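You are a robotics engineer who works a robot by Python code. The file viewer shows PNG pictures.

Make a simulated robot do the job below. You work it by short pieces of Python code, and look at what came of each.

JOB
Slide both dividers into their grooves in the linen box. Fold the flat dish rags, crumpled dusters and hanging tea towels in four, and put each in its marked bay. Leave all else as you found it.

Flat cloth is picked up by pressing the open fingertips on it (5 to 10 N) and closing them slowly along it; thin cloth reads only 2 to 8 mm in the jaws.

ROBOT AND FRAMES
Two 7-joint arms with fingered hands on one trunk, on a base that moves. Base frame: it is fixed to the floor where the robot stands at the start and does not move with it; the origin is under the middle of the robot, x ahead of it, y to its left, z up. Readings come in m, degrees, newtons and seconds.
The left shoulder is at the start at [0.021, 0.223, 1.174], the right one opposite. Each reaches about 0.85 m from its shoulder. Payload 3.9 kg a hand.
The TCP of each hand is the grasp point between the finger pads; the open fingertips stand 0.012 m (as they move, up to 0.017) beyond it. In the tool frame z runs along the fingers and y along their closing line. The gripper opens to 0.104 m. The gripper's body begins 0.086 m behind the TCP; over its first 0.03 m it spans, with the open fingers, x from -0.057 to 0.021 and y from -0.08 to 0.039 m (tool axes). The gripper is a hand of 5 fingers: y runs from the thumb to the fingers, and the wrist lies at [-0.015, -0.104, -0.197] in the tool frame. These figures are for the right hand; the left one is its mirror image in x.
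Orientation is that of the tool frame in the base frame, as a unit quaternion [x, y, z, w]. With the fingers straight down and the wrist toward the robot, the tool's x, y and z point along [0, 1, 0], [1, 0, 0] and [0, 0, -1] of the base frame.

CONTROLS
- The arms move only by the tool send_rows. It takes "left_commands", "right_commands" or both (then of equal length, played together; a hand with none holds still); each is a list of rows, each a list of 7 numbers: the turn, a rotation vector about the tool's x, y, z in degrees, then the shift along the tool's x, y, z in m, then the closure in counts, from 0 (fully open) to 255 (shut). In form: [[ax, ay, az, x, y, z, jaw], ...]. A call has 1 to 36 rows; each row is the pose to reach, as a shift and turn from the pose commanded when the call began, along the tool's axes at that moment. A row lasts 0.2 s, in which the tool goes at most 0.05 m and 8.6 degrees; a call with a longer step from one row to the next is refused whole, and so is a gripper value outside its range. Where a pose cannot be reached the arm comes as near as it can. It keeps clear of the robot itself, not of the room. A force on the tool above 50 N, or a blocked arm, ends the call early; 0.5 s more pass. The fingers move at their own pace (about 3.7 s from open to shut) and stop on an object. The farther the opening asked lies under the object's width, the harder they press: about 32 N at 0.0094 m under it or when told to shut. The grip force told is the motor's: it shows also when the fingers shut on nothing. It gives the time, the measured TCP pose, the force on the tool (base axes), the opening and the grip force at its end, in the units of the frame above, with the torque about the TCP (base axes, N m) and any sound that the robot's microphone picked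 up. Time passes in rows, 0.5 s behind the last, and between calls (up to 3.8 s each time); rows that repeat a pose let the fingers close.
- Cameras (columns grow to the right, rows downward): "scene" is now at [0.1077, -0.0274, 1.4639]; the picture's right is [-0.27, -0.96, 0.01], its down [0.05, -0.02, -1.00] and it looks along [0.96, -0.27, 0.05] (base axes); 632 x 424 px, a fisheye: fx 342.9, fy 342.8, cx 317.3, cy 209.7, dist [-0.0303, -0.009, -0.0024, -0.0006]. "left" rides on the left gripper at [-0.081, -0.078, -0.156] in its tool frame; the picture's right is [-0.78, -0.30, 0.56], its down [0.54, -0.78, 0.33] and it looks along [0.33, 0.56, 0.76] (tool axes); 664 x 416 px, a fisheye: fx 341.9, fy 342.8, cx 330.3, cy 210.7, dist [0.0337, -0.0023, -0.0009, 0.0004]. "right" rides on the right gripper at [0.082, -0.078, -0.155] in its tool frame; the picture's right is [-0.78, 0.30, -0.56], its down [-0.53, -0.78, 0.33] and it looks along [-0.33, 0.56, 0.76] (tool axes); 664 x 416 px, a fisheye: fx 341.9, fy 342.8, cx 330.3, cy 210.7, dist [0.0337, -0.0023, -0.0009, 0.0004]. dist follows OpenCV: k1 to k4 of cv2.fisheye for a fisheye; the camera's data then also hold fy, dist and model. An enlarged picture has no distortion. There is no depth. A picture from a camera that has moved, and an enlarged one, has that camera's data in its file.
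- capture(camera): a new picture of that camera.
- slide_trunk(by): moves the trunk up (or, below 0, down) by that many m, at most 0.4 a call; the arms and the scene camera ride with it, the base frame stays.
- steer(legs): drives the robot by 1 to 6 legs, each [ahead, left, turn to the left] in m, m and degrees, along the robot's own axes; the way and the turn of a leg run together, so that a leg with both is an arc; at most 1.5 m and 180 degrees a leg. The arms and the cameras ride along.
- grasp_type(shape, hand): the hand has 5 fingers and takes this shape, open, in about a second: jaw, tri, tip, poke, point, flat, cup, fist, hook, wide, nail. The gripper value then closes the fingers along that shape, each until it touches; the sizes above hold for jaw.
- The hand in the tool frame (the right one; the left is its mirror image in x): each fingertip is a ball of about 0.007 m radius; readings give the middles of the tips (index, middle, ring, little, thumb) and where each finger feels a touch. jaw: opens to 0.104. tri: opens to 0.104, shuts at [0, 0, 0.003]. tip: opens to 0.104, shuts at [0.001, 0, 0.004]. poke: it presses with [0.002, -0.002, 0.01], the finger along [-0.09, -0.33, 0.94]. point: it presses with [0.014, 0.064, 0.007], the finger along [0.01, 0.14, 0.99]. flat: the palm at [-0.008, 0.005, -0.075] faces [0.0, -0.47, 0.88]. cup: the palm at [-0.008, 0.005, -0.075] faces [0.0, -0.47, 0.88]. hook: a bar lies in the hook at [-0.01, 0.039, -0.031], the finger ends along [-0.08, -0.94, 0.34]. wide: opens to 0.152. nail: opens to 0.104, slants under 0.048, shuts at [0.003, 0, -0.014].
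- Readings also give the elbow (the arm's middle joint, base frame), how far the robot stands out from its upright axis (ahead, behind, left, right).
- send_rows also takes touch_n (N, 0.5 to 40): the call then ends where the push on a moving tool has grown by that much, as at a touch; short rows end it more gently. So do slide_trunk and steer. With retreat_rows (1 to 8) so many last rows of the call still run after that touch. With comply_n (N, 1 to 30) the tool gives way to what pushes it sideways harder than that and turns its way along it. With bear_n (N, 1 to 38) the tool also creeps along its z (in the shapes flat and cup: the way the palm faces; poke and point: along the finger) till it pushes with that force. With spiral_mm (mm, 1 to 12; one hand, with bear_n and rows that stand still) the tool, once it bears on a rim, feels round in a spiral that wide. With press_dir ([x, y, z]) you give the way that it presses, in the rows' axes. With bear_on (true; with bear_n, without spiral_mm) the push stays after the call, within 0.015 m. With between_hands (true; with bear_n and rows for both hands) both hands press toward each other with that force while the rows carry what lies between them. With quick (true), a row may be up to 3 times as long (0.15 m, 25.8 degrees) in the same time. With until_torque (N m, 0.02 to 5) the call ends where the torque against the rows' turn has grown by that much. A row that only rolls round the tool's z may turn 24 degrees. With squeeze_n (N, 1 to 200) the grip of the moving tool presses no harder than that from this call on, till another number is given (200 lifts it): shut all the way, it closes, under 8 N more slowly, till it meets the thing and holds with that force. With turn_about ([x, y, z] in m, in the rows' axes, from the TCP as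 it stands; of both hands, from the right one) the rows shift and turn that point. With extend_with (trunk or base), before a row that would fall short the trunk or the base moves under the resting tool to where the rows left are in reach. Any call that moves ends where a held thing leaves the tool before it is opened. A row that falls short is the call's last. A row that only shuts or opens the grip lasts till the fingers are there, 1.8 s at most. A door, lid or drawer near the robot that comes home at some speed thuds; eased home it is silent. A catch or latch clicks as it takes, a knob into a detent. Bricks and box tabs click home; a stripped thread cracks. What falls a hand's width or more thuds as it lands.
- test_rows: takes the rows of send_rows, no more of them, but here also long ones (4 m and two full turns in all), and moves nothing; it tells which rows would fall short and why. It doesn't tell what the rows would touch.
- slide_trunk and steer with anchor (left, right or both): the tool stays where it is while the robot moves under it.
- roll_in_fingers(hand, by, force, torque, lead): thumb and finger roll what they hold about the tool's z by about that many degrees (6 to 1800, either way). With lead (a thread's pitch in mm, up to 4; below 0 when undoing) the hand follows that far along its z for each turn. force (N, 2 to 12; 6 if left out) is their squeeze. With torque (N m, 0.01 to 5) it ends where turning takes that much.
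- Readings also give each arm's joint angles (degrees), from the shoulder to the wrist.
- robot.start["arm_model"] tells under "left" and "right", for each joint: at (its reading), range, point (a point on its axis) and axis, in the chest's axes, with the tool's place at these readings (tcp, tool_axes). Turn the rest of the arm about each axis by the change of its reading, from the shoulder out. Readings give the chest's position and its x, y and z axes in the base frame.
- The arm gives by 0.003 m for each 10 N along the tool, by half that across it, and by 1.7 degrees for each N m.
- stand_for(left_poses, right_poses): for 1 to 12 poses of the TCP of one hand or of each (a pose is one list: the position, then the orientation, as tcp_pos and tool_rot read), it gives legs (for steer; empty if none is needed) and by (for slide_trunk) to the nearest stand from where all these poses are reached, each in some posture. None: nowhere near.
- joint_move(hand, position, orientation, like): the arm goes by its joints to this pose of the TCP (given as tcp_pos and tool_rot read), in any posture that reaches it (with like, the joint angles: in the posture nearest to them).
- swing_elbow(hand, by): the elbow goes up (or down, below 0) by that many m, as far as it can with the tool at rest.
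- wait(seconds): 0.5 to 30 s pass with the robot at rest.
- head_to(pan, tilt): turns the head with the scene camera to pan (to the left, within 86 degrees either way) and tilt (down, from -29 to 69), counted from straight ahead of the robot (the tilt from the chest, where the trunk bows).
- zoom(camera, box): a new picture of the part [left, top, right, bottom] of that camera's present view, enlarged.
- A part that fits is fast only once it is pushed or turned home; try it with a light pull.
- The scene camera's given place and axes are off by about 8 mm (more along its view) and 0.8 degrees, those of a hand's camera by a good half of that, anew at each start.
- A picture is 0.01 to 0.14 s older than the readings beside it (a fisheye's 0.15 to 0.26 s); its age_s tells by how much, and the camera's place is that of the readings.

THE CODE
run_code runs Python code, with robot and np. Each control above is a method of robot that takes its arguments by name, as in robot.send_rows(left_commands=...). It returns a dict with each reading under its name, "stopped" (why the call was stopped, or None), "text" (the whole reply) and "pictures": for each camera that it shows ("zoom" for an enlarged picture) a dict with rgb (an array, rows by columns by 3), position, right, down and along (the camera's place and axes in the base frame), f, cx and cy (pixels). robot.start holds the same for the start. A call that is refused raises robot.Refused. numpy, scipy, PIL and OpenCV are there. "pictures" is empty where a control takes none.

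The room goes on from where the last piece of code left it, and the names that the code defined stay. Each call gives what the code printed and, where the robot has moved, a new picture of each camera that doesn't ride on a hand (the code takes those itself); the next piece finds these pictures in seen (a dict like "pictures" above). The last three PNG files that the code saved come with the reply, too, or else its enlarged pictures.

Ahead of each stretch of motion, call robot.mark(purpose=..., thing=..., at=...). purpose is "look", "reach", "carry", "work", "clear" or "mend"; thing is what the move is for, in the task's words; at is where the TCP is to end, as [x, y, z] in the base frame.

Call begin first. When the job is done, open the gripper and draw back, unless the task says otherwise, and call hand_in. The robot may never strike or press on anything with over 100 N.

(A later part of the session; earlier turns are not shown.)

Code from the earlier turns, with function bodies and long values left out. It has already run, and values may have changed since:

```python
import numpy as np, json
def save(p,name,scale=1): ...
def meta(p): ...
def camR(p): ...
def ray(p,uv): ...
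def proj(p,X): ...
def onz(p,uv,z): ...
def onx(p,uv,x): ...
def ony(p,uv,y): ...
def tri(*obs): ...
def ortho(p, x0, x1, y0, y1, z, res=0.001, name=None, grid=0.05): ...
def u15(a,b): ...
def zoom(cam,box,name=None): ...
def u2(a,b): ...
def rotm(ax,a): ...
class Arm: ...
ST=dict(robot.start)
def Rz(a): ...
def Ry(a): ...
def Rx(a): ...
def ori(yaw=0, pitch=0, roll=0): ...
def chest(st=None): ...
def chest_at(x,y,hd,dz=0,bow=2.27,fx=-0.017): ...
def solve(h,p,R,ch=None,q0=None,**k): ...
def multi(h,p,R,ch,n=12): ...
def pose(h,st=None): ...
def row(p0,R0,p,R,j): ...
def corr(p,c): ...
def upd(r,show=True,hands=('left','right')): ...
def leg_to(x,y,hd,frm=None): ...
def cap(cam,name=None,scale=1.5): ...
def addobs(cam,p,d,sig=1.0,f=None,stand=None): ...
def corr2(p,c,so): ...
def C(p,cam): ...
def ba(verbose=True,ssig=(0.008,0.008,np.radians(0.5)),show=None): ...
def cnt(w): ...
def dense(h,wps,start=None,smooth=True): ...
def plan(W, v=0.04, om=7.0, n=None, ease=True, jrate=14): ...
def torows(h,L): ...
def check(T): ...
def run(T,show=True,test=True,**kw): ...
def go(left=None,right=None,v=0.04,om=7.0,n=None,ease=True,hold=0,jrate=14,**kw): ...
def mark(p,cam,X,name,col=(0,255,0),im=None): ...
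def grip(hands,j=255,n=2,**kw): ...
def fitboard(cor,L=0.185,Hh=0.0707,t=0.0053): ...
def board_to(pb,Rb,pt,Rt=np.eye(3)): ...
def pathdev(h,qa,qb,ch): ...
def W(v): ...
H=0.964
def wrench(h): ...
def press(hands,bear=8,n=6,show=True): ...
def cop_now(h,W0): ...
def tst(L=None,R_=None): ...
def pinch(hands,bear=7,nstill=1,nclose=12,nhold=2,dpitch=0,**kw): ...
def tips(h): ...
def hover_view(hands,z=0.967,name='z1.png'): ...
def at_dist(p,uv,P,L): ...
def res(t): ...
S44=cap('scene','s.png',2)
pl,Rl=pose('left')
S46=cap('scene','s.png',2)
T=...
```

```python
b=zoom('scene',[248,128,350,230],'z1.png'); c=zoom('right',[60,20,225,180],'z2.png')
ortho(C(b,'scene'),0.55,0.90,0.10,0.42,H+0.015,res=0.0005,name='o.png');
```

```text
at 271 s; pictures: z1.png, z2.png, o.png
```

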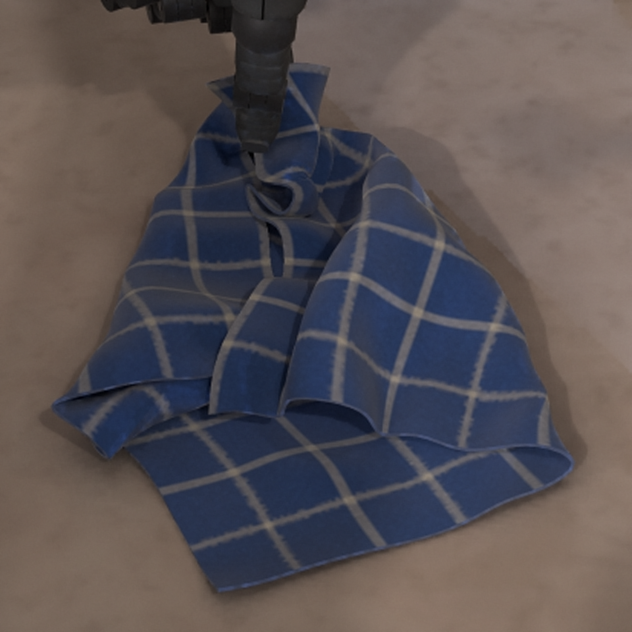

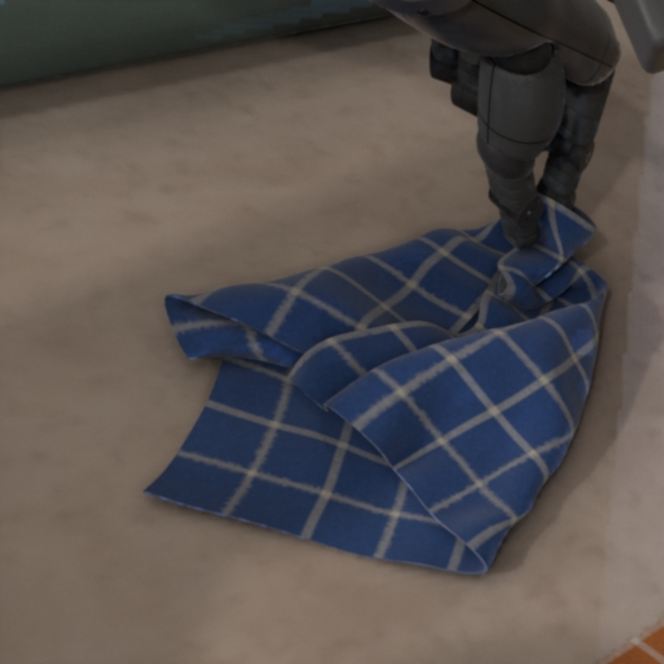

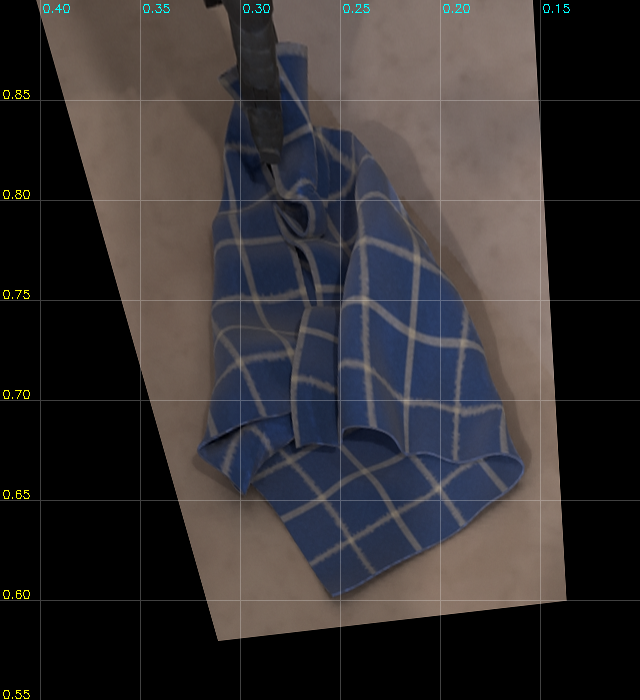

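```python
import inspect
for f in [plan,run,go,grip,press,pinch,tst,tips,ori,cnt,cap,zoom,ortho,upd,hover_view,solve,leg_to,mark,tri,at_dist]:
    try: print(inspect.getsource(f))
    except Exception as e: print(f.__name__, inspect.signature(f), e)
s=cap('scene','s',2); c=cap('right','c',2); l=cap('left','l',2)
```

```text
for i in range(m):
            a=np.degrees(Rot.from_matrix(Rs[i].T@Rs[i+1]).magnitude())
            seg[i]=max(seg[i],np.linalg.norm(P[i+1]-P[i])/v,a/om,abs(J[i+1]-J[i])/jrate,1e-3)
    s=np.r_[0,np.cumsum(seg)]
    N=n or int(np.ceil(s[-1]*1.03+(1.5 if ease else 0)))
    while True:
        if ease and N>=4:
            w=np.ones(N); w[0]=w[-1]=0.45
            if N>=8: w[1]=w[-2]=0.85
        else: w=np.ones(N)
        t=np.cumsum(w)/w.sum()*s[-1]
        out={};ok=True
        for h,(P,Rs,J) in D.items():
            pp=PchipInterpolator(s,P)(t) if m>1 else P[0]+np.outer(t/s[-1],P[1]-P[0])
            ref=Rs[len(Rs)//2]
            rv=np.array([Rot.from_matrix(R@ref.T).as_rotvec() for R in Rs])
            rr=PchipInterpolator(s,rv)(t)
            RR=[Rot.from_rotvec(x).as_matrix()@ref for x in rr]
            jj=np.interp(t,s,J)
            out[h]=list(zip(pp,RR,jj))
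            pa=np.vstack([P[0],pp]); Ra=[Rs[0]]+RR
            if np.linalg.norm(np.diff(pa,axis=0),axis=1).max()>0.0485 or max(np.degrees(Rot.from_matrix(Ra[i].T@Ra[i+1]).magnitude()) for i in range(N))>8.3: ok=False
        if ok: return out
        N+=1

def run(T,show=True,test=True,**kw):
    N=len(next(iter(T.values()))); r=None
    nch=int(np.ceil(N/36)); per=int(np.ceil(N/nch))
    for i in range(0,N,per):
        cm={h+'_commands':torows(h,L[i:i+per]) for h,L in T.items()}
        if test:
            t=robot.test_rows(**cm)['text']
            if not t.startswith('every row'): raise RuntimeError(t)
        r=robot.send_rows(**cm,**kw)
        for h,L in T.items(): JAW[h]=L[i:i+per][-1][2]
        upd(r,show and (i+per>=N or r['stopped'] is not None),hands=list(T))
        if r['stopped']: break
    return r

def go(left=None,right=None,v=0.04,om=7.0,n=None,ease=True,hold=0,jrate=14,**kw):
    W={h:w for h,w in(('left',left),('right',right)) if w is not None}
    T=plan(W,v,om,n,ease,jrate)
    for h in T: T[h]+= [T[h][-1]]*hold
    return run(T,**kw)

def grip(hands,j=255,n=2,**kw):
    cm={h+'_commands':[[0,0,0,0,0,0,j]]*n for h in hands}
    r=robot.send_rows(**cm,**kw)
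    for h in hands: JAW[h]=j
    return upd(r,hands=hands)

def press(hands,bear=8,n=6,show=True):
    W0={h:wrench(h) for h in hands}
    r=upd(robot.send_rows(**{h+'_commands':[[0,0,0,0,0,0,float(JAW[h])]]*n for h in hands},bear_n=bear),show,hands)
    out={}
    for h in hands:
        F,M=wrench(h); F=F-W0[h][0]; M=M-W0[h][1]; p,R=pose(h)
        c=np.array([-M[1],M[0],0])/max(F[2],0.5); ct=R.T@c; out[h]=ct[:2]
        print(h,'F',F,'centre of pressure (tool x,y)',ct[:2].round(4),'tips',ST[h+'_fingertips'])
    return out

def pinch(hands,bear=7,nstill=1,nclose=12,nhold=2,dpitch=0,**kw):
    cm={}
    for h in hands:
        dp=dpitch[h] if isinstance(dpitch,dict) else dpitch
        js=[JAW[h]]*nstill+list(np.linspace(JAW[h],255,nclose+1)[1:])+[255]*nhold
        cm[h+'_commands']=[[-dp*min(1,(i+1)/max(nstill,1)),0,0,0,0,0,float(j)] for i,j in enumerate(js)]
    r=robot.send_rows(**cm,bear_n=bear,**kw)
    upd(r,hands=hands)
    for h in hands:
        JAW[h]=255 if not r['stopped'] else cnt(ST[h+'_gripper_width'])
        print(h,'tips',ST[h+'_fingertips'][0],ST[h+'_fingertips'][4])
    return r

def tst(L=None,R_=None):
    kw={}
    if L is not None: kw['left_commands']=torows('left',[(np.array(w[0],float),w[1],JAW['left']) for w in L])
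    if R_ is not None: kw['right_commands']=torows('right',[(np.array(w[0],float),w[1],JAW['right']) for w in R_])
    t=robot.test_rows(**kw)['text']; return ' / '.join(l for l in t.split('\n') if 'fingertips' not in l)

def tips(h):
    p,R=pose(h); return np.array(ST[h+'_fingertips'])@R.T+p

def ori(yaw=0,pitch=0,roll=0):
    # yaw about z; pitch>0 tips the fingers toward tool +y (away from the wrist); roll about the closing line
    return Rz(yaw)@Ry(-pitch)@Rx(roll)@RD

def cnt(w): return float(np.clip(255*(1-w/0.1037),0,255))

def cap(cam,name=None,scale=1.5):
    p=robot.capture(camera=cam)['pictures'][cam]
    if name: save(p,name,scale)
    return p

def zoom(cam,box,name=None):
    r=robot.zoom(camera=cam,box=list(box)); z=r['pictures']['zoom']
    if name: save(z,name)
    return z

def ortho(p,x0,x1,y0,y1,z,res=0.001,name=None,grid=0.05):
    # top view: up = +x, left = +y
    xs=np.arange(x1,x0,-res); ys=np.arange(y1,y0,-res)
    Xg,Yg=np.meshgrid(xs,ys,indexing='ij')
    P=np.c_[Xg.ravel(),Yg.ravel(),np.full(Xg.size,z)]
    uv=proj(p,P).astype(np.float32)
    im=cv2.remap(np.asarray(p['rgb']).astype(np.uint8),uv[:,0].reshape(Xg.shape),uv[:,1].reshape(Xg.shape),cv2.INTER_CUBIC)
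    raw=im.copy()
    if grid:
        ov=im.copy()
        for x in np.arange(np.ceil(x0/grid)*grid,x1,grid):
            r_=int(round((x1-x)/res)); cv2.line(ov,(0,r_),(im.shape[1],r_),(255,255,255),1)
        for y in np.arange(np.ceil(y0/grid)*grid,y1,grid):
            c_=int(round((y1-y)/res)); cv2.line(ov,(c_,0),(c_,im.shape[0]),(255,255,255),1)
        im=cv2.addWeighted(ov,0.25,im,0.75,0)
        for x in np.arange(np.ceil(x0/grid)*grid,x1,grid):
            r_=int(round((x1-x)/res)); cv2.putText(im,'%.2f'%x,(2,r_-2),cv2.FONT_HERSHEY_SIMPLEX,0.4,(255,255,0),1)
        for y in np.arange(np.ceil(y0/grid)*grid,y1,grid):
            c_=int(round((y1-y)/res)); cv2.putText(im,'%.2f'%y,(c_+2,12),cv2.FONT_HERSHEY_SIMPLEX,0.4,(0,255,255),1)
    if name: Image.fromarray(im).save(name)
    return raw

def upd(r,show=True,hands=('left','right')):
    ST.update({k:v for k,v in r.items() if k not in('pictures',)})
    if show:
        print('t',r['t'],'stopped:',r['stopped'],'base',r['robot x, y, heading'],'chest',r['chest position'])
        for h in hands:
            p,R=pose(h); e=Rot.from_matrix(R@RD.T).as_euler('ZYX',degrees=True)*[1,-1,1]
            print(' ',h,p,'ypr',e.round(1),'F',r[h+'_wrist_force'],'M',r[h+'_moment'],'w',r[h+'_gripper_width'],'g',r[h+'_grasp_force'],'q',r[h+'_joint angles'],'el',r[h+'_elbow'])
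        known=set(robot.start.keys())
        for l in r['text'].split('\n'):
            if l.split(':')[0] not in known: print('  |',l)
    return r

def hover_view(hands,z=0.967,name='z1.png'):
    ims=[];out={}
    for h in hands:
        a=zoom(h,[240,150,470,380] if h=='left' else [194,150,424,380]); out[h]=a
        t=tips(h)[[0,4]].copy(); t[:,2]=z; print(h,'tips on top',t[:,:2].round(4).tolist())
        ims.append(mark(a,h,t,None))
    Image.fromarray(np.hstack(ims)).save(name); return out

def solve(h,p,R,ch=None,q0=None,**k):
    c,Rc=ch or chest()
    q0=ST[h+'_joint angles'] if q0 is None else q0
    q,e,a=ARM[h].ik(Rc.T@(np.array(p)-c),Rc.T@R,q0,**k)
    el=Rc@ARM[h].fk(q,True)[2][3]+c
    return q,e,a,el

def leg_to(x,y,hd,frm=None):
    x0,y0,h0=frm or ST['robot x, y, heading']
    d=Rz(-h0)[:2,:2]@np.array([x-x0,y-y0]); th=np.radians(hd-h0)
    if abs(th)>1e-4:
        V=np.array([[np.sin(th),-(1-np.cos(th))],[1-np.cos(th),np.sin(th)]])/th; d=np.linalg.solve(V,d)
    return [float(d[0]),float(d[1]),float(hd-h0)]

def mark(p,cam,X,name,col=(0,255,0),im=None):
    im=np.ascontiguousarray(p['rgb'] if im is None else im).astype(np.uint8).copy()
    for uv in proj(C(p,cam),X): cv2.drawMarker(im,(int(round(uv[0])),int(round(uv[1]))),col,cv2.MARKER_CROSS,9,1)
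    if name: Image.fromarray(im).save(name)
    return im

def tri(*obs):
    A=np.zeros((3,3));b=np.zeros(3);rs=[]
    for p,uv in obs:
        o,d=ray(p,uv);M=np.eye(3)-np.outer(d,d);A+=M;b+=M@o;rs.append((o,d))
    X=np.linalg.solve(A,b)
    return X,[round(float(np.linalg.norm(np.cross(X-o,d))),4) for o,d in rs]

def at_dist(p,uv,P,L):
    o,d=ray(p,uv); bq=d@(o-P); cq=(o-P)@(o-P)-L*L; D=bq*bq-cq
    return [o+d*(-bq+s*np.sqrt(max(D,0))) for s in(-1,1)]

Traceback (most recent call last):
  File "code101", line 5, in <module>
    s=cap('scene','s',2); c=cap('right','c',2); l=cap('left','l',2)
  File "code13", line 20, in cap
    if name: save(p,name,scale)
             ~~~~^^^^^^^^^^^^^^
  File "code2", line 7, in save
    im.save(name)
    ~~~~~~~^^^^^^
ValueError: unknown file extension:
at 271 s; pictures: none, as the robot has not moved
```

```python
s=cap('scene','s.png',2); c=cap('right','c.png',1.5); l=cap('left','l.png',1.5)
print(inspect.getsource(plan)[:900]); print(ST['text'])
```

```text
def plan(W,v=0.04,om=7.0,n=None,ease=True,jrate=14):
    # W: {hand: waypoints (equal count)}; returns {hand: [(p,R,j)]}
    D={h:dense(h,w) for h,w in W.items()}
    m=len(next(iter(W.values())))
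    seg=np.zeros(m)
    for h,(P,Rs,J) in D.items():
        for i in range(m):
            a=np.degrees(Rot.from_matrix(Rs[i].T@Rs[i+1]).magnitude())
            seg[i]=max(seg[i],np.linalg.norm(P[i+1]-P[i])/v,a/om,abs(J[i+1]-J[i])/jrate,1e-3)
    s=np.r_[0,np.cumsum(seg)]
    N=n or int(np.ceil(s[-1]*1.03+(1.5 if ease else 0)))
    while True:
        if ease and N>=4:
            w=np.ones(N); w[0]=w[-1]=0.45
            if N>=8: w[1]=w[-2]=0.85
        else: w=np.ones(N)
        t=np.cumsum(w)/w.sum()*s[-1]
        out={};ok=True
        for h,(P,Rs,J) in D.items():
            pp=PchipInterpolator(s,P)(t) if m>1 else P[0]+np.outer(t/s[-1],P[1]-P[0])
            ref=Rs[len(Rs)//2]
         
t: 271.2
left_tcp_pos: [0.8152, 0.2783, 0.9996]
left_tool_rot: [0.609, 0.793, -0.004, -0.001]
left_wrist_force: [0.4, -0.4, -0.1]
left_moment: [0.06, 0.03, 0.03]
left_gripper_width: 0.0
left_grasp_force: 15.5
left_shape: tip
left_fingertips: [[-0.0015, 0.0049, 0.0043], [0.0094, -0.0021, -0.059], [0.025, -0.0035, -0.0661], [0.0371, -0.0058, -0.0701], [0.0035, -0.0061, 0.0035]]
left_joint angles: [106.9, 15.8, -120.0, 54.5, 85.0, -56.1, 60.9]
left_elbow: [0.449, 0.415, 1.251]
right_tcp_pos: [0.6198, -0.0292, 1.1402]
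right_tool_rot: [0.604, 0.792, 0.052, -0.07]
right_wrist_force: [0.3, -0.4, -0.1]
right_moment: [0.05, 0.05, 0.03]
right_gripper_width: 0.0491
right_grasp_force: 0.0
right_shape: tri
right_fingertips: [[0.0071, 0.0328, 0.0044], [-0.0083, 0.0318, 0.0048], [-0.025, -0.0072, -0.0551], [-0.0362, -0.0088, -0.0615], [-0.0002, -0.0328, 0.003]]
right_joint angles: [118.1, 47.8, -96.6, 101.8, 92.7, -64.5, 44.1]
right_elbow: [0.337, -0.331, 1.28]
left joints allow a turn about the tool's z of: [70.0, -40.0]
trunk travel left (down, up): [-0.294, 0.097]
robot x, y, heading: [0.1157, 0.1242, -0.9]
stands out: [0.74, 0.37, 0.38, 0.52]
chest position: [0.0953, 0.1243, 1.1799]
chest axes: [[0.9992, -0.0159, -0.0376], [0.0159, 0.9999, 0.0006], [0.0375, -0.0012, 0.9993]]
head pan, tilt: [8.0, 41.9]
at 271 s; pictures: s.png, c.png, l.png
```

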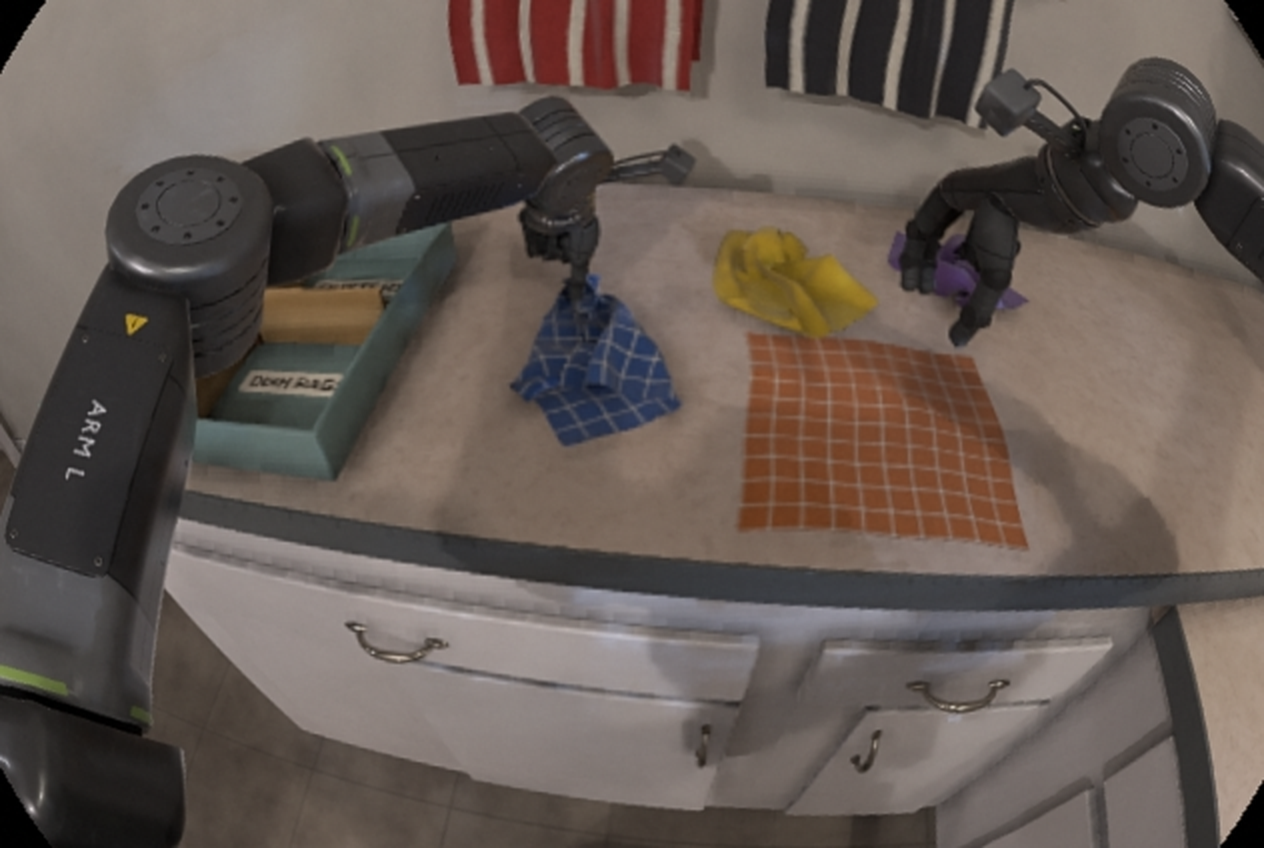

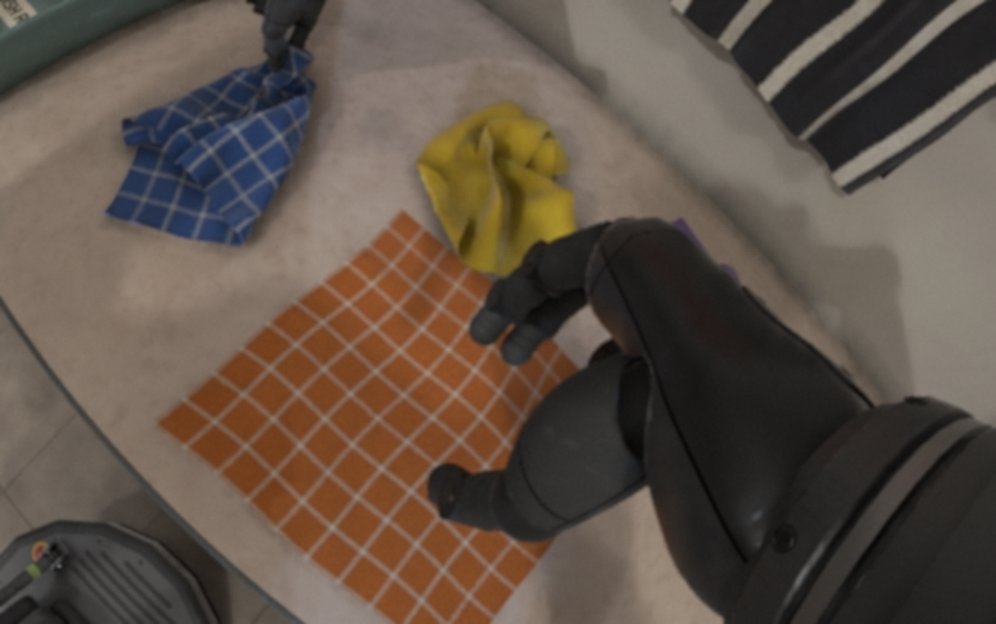

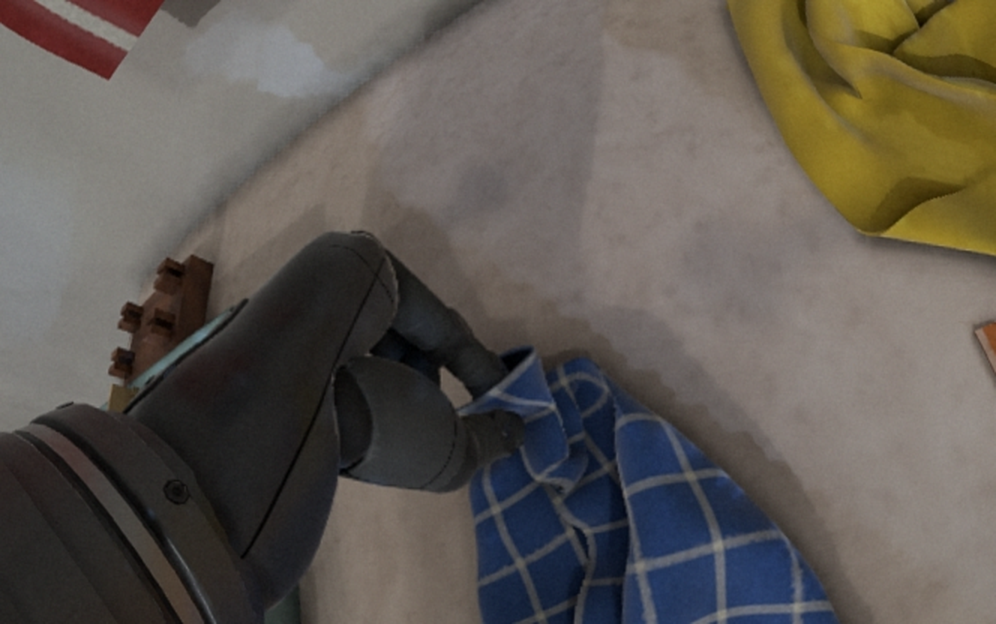

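```python
b=zoom('scene',[248,128,350,230],'b.png'); c=zoom('right',[55,15,225,185],'c.png'); l=zoom('left',[290,215,490,415],'l.png')
print(b['rgb'].shape,c['rgb'].shape)
```

```text
(632, 632, 3) (664, 664, 3)
at 271 s; pictures: b.png, c.png, l.png
```

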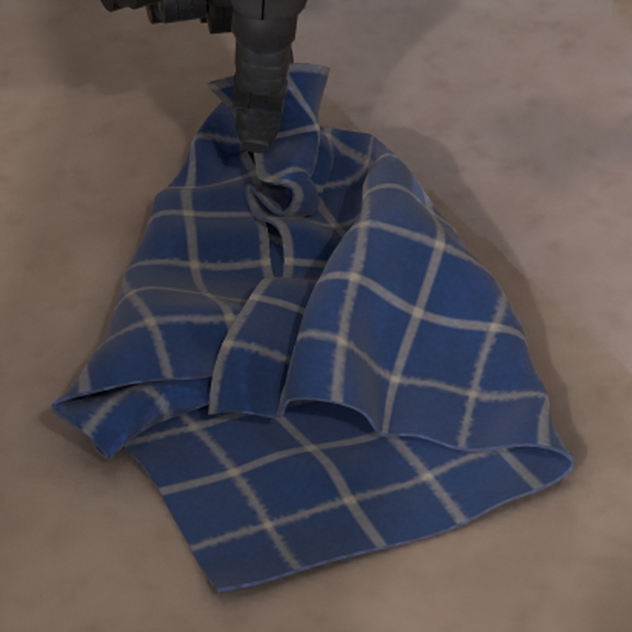

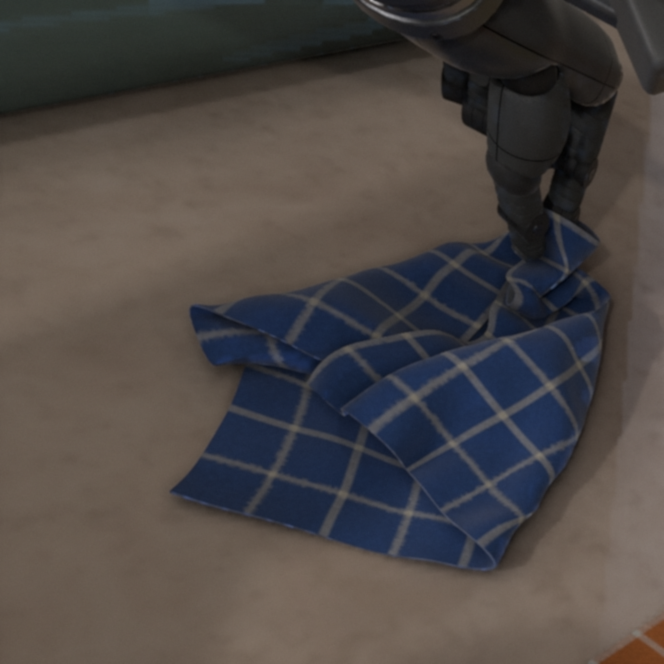

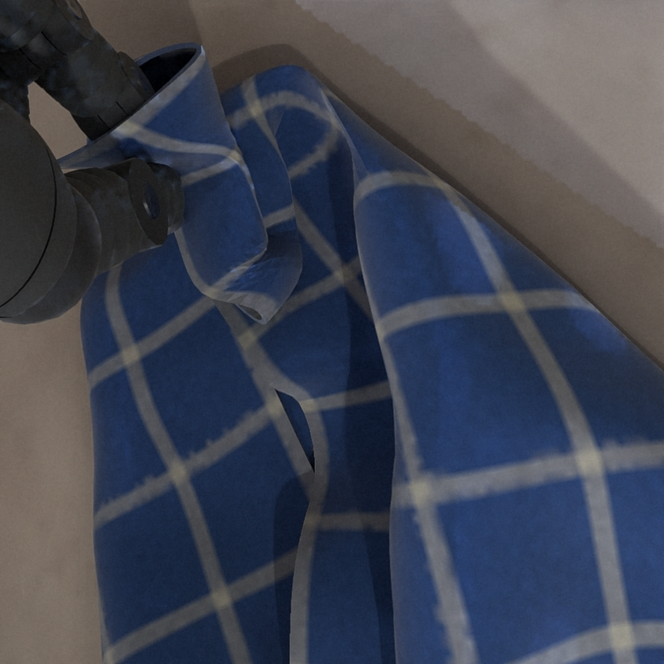

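```python
B=C(b,'scene'); Cc=C(c,'right')
for nm,ub,uc in [('corner',(209,414),(305,386)),('arch left top',(287,404),(343,411)),('edge line',(385,432),(407,470)),('edge line2',(465,447),(448,514)),('fold R',(573,465),(495,569)),('tip',(218,591),(170,492)),('X1',(343,342),(417,398)),('X2',(352,277),(470,367)),('X3',(362,224),(535,335)),('X4',(397,381),(453,443)),('X5',(422,313),(505,403)),('strip1',(222,345),(352,348)),('strip2',(255,298),(412,337)),('leftfold',(54,405),(191,307))]:
    X,e=tri((B,ub),(Cc,uc)); print(nm,X.round(4),e)
o=ortho(B,0.56,0.86,0.12,0.38,0.975,res=0.0004,name='o.png')
```

```text
corner [0.6718 0.2701 0.982 ] [0.001, 0.001]
arch left top [0.6705 0.2453 0.9902] [0.0004, 0.0004]
edge line [0.6743 0.2163 0.9784] [0.0004, 0.0004]
edge line2 [0.6725 0.1911 0.976 ] [0.0008, 0.0008]
fold R [0.6666 0.1577 0.9775] [0.0007, 0.0007]
tip [0.6034 0.2541 0.977 ] [0.0004, 0.0004]
X1 [0.6952 0.232  0.9958] [0.0001, 0.0001]
X2 [0.7241 0.2334 0.9983] [0.0005, 0.0005]
X3 [0.7663 0.238  0.9904] [0.0017, 0.0017]
X4 [0.6982 0.2162 0.9794] [0.0003, 0.0003]
X5 [0.7248 0.2131 0.9888] [0.003, 0.003]
strip1 [0.6958 0.2706 0.9905] [0.0003, 0.0003]
strip2 [0.7207 0.2648 0.9901] [0.0003, 0.0003]
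leftfold [0.6613 0.3152 0.9907] [0.0006, 0.0006]
at 271 s; pictures: o.png
```

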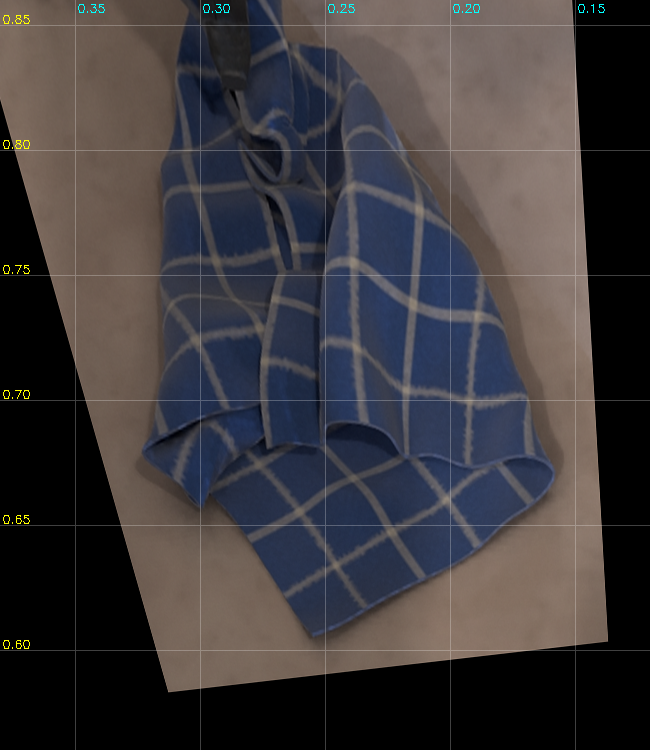

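```python
ch=chest_at(0.205,0.124,0)
for h,p,R in [('left',(0.815,0.278,1.0),ori(-80)),('right',(0.692,0.237,0.989),ori(90)),('left',(0.78,0.2,1.23),ori(-85)),('right',(0.565,0.2,1.23),ori(90)),('left',(0.78,0.09,1.21),ori(-75)),('right',(0.565,0.09,1.19),ori(90)),('left',(0.78,0.39,0.99),ori(-90)),('right',(0.565,0.36,0.99),ori(90))]:
    q,e,a,el=solve(h,p,R,ch); print(h,p,np.round(q),round(e,4),round(a,2),el.round(3))
```

```text
left (0.815, 0.278, 1.0) [ 85.  26. -66.  51. 103. -81. -58.] 0.0 0.0 [0.528 0.475 1.144]
right (0.692, 0.237, 0.989) [ 84.   7. -74.  72.  95. -68. -29.] 0.0 0.0 [ 0.552 -0.122  1.132]
left (0.78, 0.2, 1.23) [110.  11. -67.  34. 110. -99. -51.] 0.0 0.0 [0.534 0.391 1.282]
right (0.565, 0.2, 1.23) [110.  14. -65.  89. 113. -81.  -6.] 0.0 0.0 [ 0.532 -0.164  1.278]
left (0.78, 0.09, 1.21) [108.   3. -67.  39. 103. -87. -33.] 0.0 0.0 [0.541 0.343 1.272]
right (0.565, 0.09, 1.19) [104.  34. -65. 104. 117. -82. -12.] 0.0 0.0 [ 0.502 -0.268  1.24 ]
left (0.78, 0.39, 0.99) [ 85.  37. -68.  51. 111. -91. -76.] 0.0 0.0 [0.497 0.531 1.145]
right (0.565, 0.36, 0.99) [ 88.  -6. -83.  82.  86. -60.  -2.] 0.0 0.0 [ 0.55  -0.044  1.152]
at 271 s; pictures: none, as the robot has not moved
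```

```python
robot.mark(purpose='reach',thing='blue dish rag, second corner',at=[0.692,0.237,0.989])
r=upd(robot.steer(legs=[leg_to(0.205,0.124,0)],anchor='left'))
pl=np.array([0.818,0.28,1.003])
r=go(left=[(pl,ori(-45)),(pl,ori(-78)),(pl,ori(-80))],right=[((0.70,0.05,1.11),ori(50,0,3),cnt(0.04)),((0.692,0.18,1.06),ori(82),cnt(0.036)),((0.692,0.237,1.022),ori(90),cnt(0.036))],v=0.035)
c=zoom('right',[194,150,424,380]); t=tips('right')[[0,1,4]].copy(); t[:,2]=0.985; mark(c,'right',t,'c.png')
l=cap('left','l.png',1.5); print(t)
```

```text
t 273.5 stopped: None base [0.2039, 0.1272, 0.1] chest [0.1859, 0.1242, 1.1803]
  left [0.8161 0.2796 1.0003] ypr [15.  -0.  -0.3] F [0.4, -0.2, -0.3] M [0.02, 0.02, 0.0] w 0.0 g 15.1 q [115.9, 25.3, -124.1, 84.9, 75.9, -58.5, 81.2] el [0.505, 0.473, 1.292]
  right [ 0.7125 -0.021   1.1403] ypr [16.2 -0.  10. ] F [0.4, -0.3, -0.1] M [0.04, 0.05, 0.03] w 0.0491 g 0.1 q [118.1, 47.9, -96.7, 101.8, 92.7, -64.5, 44.2] el [0.435, -0.328, 1.28]
t 278.4 stopped: None base [0.2036, 0.1272, 0.1] chest [0.1861, 0.1259, 1.1804]
  left [0.819  0.2803 1.003 ] ypr [-79.8  -0.1  -0.2] F [0.3, -0.4, -0.2] M [0.04, 0.05, -0.03] w 0.0 g 15.2 q [95.2, 26.7, -92.4, 48.3, 125.1, -72.6, -63.0] el [0.524, 0.477, 1.196]
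  right [0.6923 0.2367 1.0216] ypr [89.9 -0.2  0.2] F [0.1, -0.2, -0.4] M [0.06, 0.03, 0.0] w 0.0365 g 0.0 q [95.6, 8.6, -87.9, 71.2, 110.7, -61.3, -31.2] el [0.549, -0.127, 1.201]
  | left joints allow a turn about the tool's z of: [20.0, -110.0]
  | right joints allow a turn about the tool's z of: [140.0, -50.0]
[[0.683  0.2626 0.985 ]
 [0.7013 0.2621 0.985 ]
 [0.692  0.2106 0.985 ]]
at 278 s; pictures: scene, c.png, l.png
```

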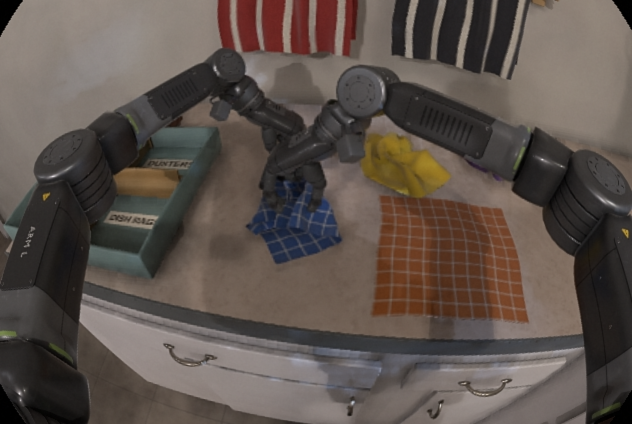

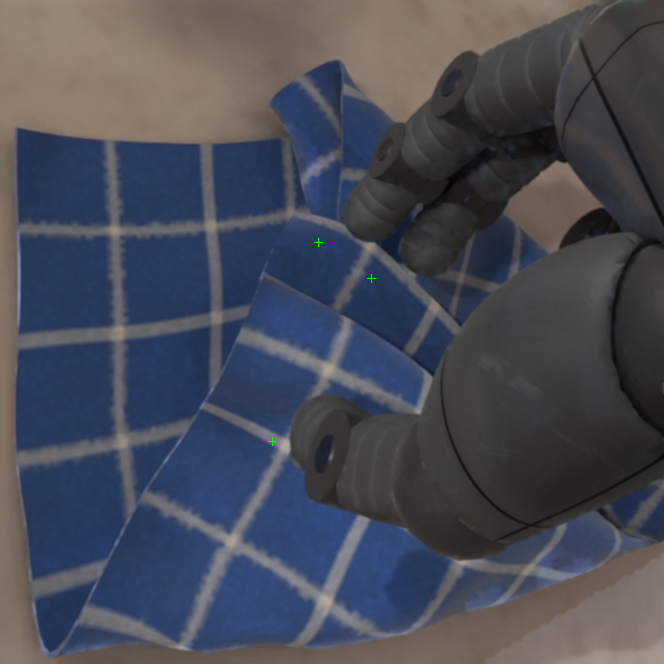

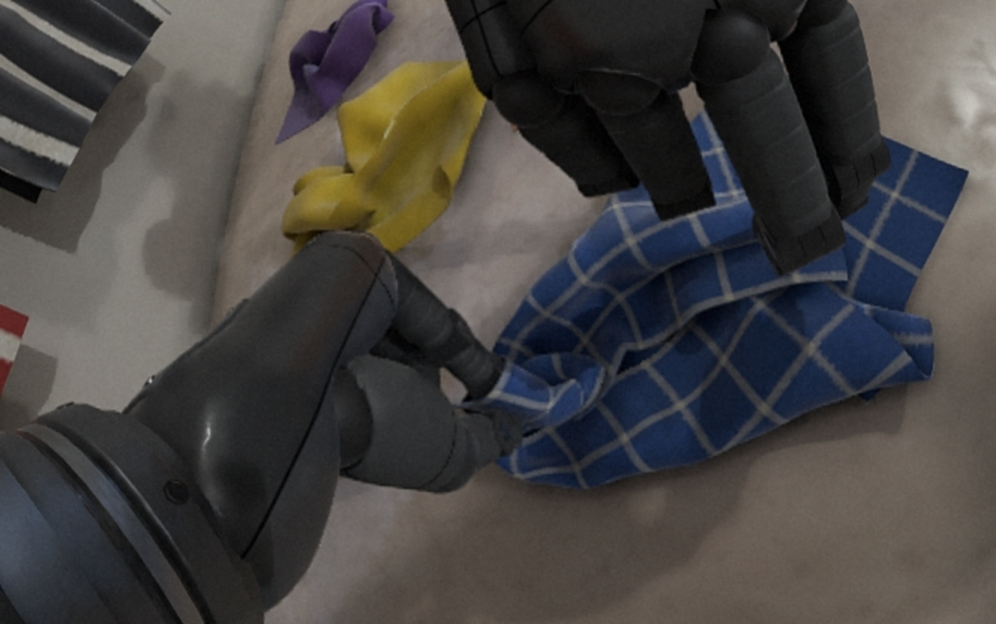

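```python
r=go(right=[((0.690,0.2385,0.989),ori(90),cnt(0.033))],v=0.015)
r=go(right=[((0.690,0.2405,0.989),ori(90),255)],n=7,ease=False,hold=3)
c=zoom('right',[194,150,424,380],'c.png'); l=zoom('left',[400,40,640,280],'l.png'); b=zoom('scene',[240,160,350,270],'b.png')
```

```text
t 279.7 stopped: None base [0.2036, 0.1272, 0.1] chest [0.186, 0.1261, 1.1804]
  right [0.6898 0.2381 0.9895] ypr [89.9  0.  -0.2] F [0.3, -0.2, 0.2] M [0.03, 0.06, 0.02] w 0.0326 g 0.1 q [92.4, 9.0, -88.9, 72.9, 107.9, -58.3, -31.2] el [0.55, -0.13, 1.182]
  | right joints allow a turn about the tool's z of: [150.0, -50.0]
t 282.8 stopped: None base [0.2036, 0.1272, 0.1] chest [0.1861, 0.126, 1.1804]
  right [0.6906 0.241  0.9886] ypr [89.9  0.2 -0.1] F [0.5, 0.2, 0.0] M [0.03, 0.03, 0.01] w 0.0023 g 32.3 q [92.2, 8.6, -88.8, 72.2, 108.0, -58.2, -31.4] el [0.55, -0.127, 1.181]
  | left_mean force: [0.33, -0.39, -0.22]
  | right_mean force: [0.58, 0.19, 0.21]
  | right joints allow a turn about the tool's z of: [150.0, -50.0]
at 284 s; pictures: scene, c.png, l.png, b.png
```

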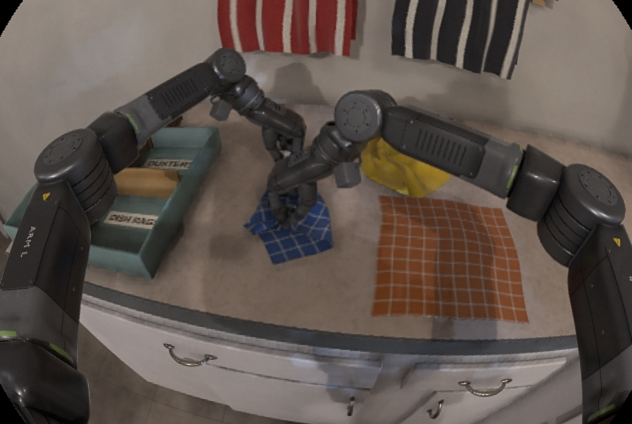

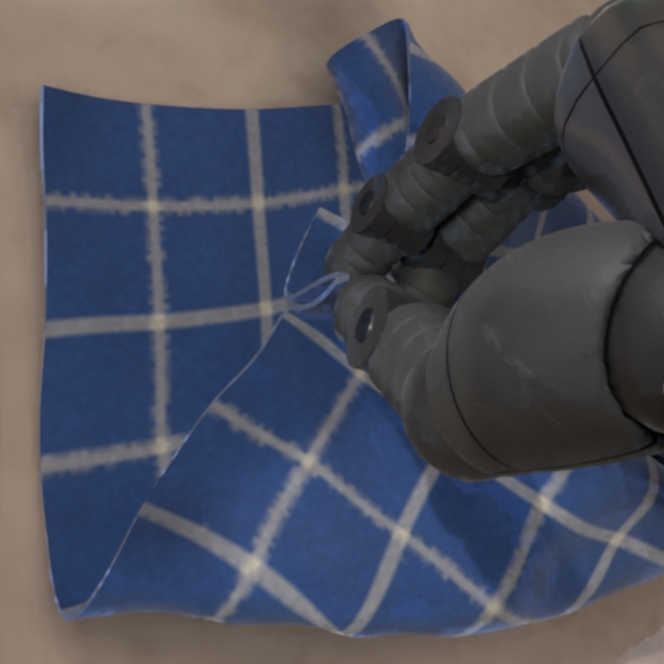

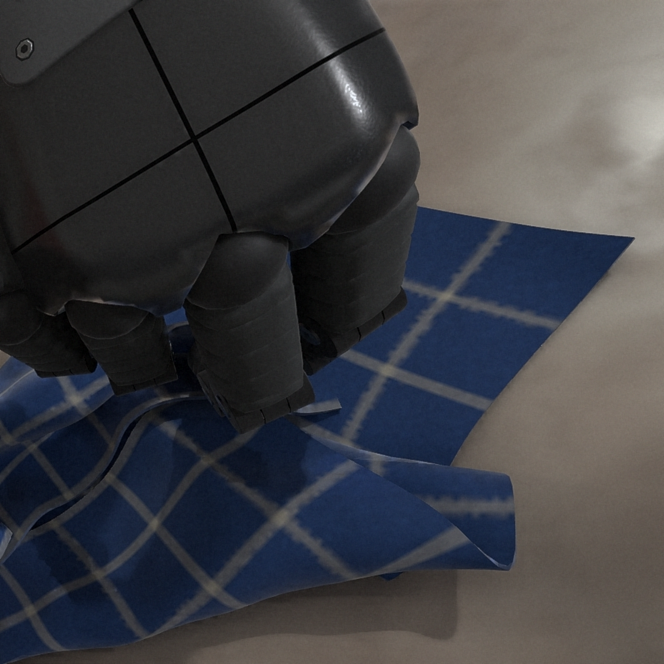

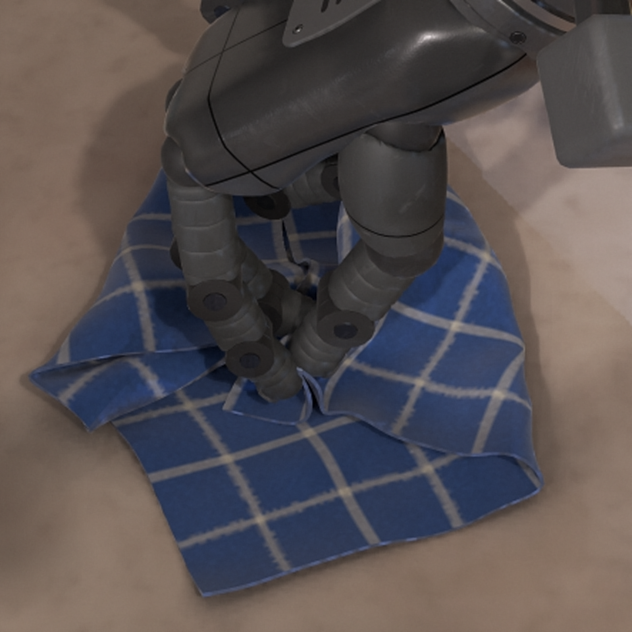

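```python
robot.mark(purpose='work',thing='blue dish rag, shake out by one edge',at=[0.58,0.2,1.21])
r=go(left=[((0.805,0.26,1.10),ori(-82)),((0.785,0.2,1.24),ori(-85))],right=[((0.625,0.215,1.07),ori(90)),((0.583,0.2,1.21),ori(90))],v=0.03)
l=cap('left','l.png',1.5); c=cap('right','c.png',1.5); s=cap('scene','s.png',2)
```

```text
t 287.0 stopped: None base [0.2036, 0.1272, 0.1] chest [0.1855, 0.1252, 1.1811]
  left [0.7838 0.1988 1.2396] ypr [-85.2   0.3   0.1] F [0.4, -0.2, -0.4] M [0.0, 0.06, -0.06] w 0.0 g 15.3 q [116.3, 9.3, -88.9, 27.7, 130.6, -94.7, -56.7] el [0.52, 0.381, 1.315]
  right [0.5833 0.1986 1.2108] ypr [90.5  0.1 -0. ] F [0.3, -0.2, -0.3] M [0.04, 0.04, 0.0] w 0.0 g 32.6 q [114.6, 17.8, -77.8, 88.9, 120.6, -72.2, -13.3] el [0.515, -0.18, 1.306]
  | left joints allow a turn about the tool's z of: [0.0, -150.0]
  | right joints allow a turn about the tool's z of: [150.0, -70.0]
at 288 s; pictures: scene, l.png, c.png, s.png
```

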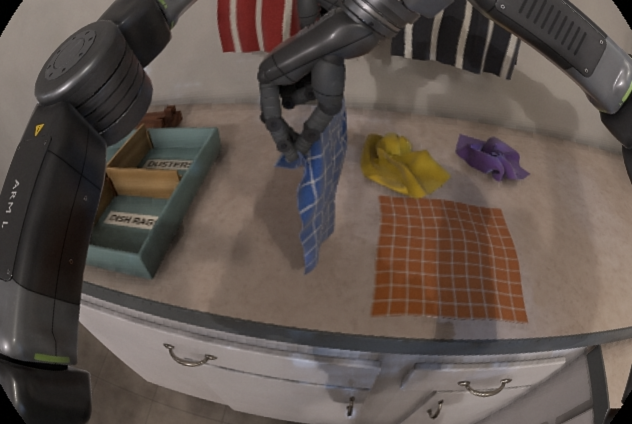

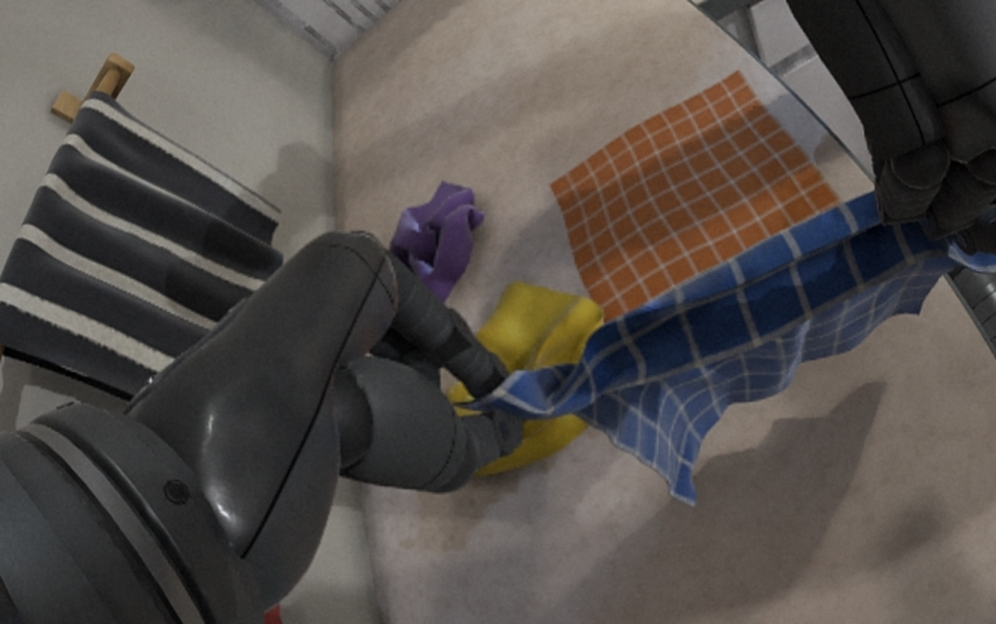

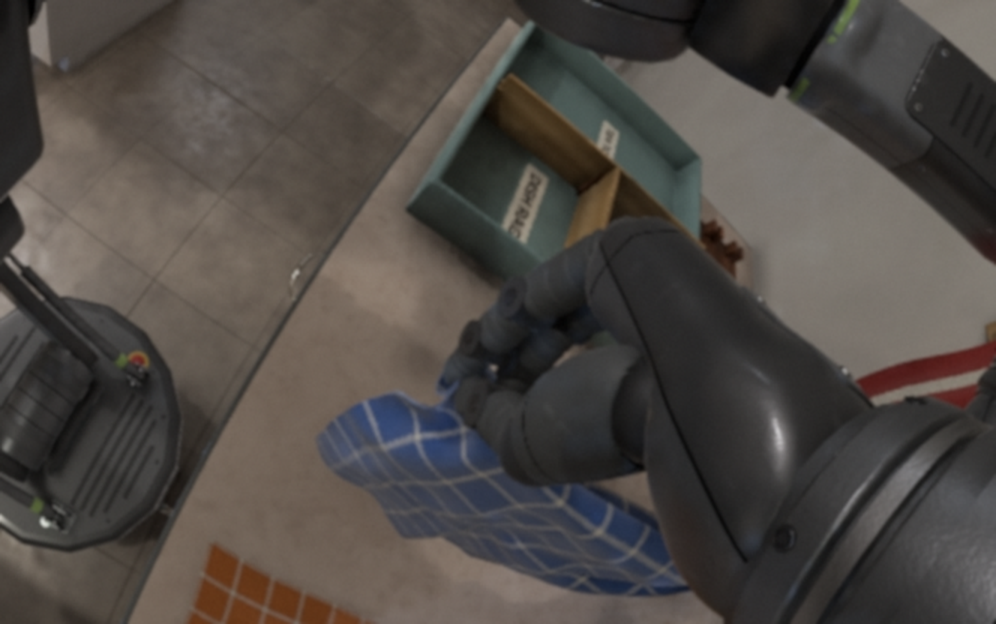

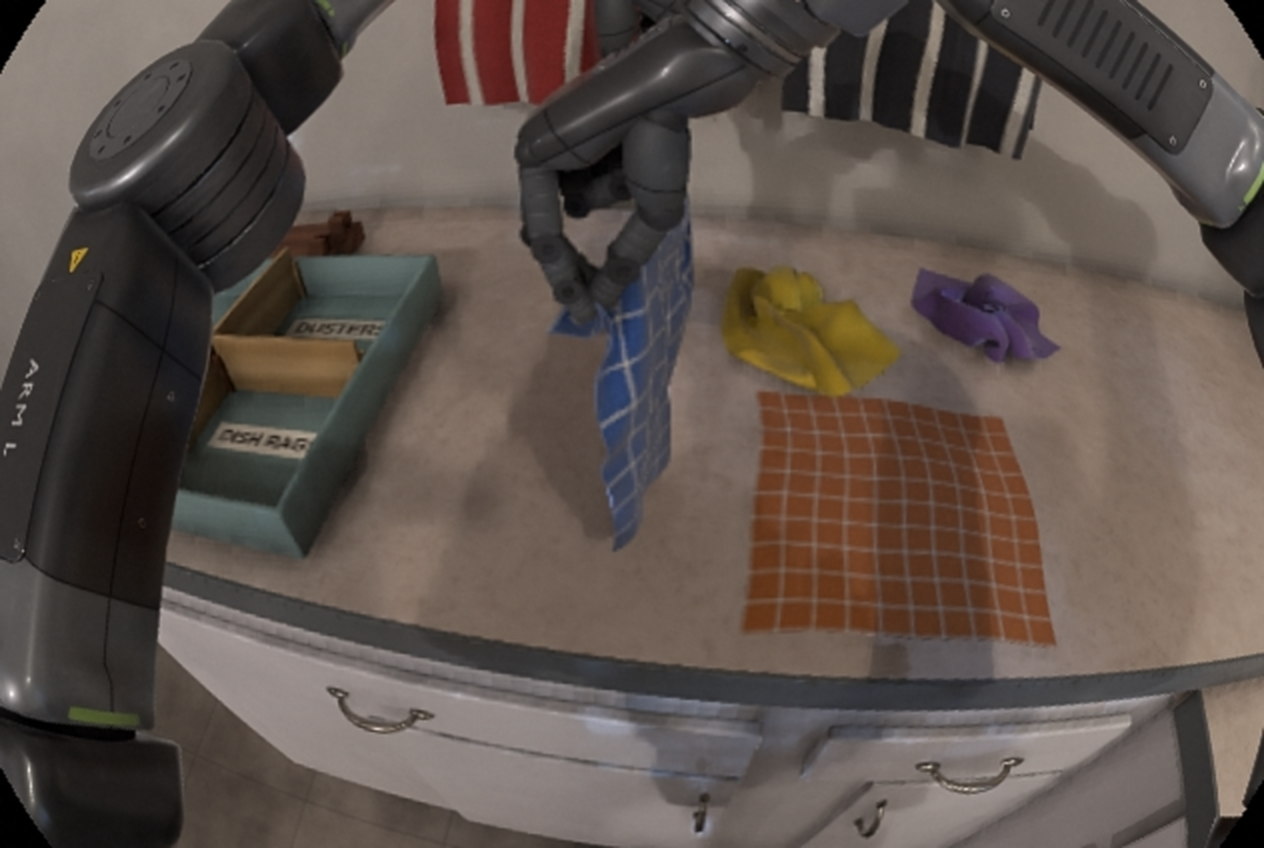

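```python
S=C(s,'scene');L=C(l,'left');Rr=C(c,'right')
print(tri((S,u2(615,549)),(L,u15(920,314))))
print(tri((S,u2(615,549)),(Rr,u15(402,537))))
print('D',at_dist(L,u15(694,504),pose('left')[0],0.24),at_dist(L,u15(694,504),pose('left')[0],0.22))
print(onz(L,u15(694,504),1.0),onz(L,u15(694,504),1.02),onz(L,u15(694,504),0.98))
b=zoom('scene',[260,90,380,290],'b.png'); l2=zoom('left',[290,110,664,360],'l.png')
```

```text
(array([0.563 , 0.1931, 1.0241]), [0.0036, 0.0036])
(array([0.7775, 0.2254, 0.7117]), [0.0167, 0.0167])
D [array([0.6839, 0.2772, 1.4432]), array([0.7758, 0.2334, 1.0022])] [array([0.6882, 0.2751, 1.4224]), array([0.7715, 0.2354, 1.023 ])]
[0.7763 0.2331 1.    ] [0.7721 0.2351 1.02  ] [0.7804 0.2311 0.98  ]
at 290 s; pictures: b.png, l.png
```

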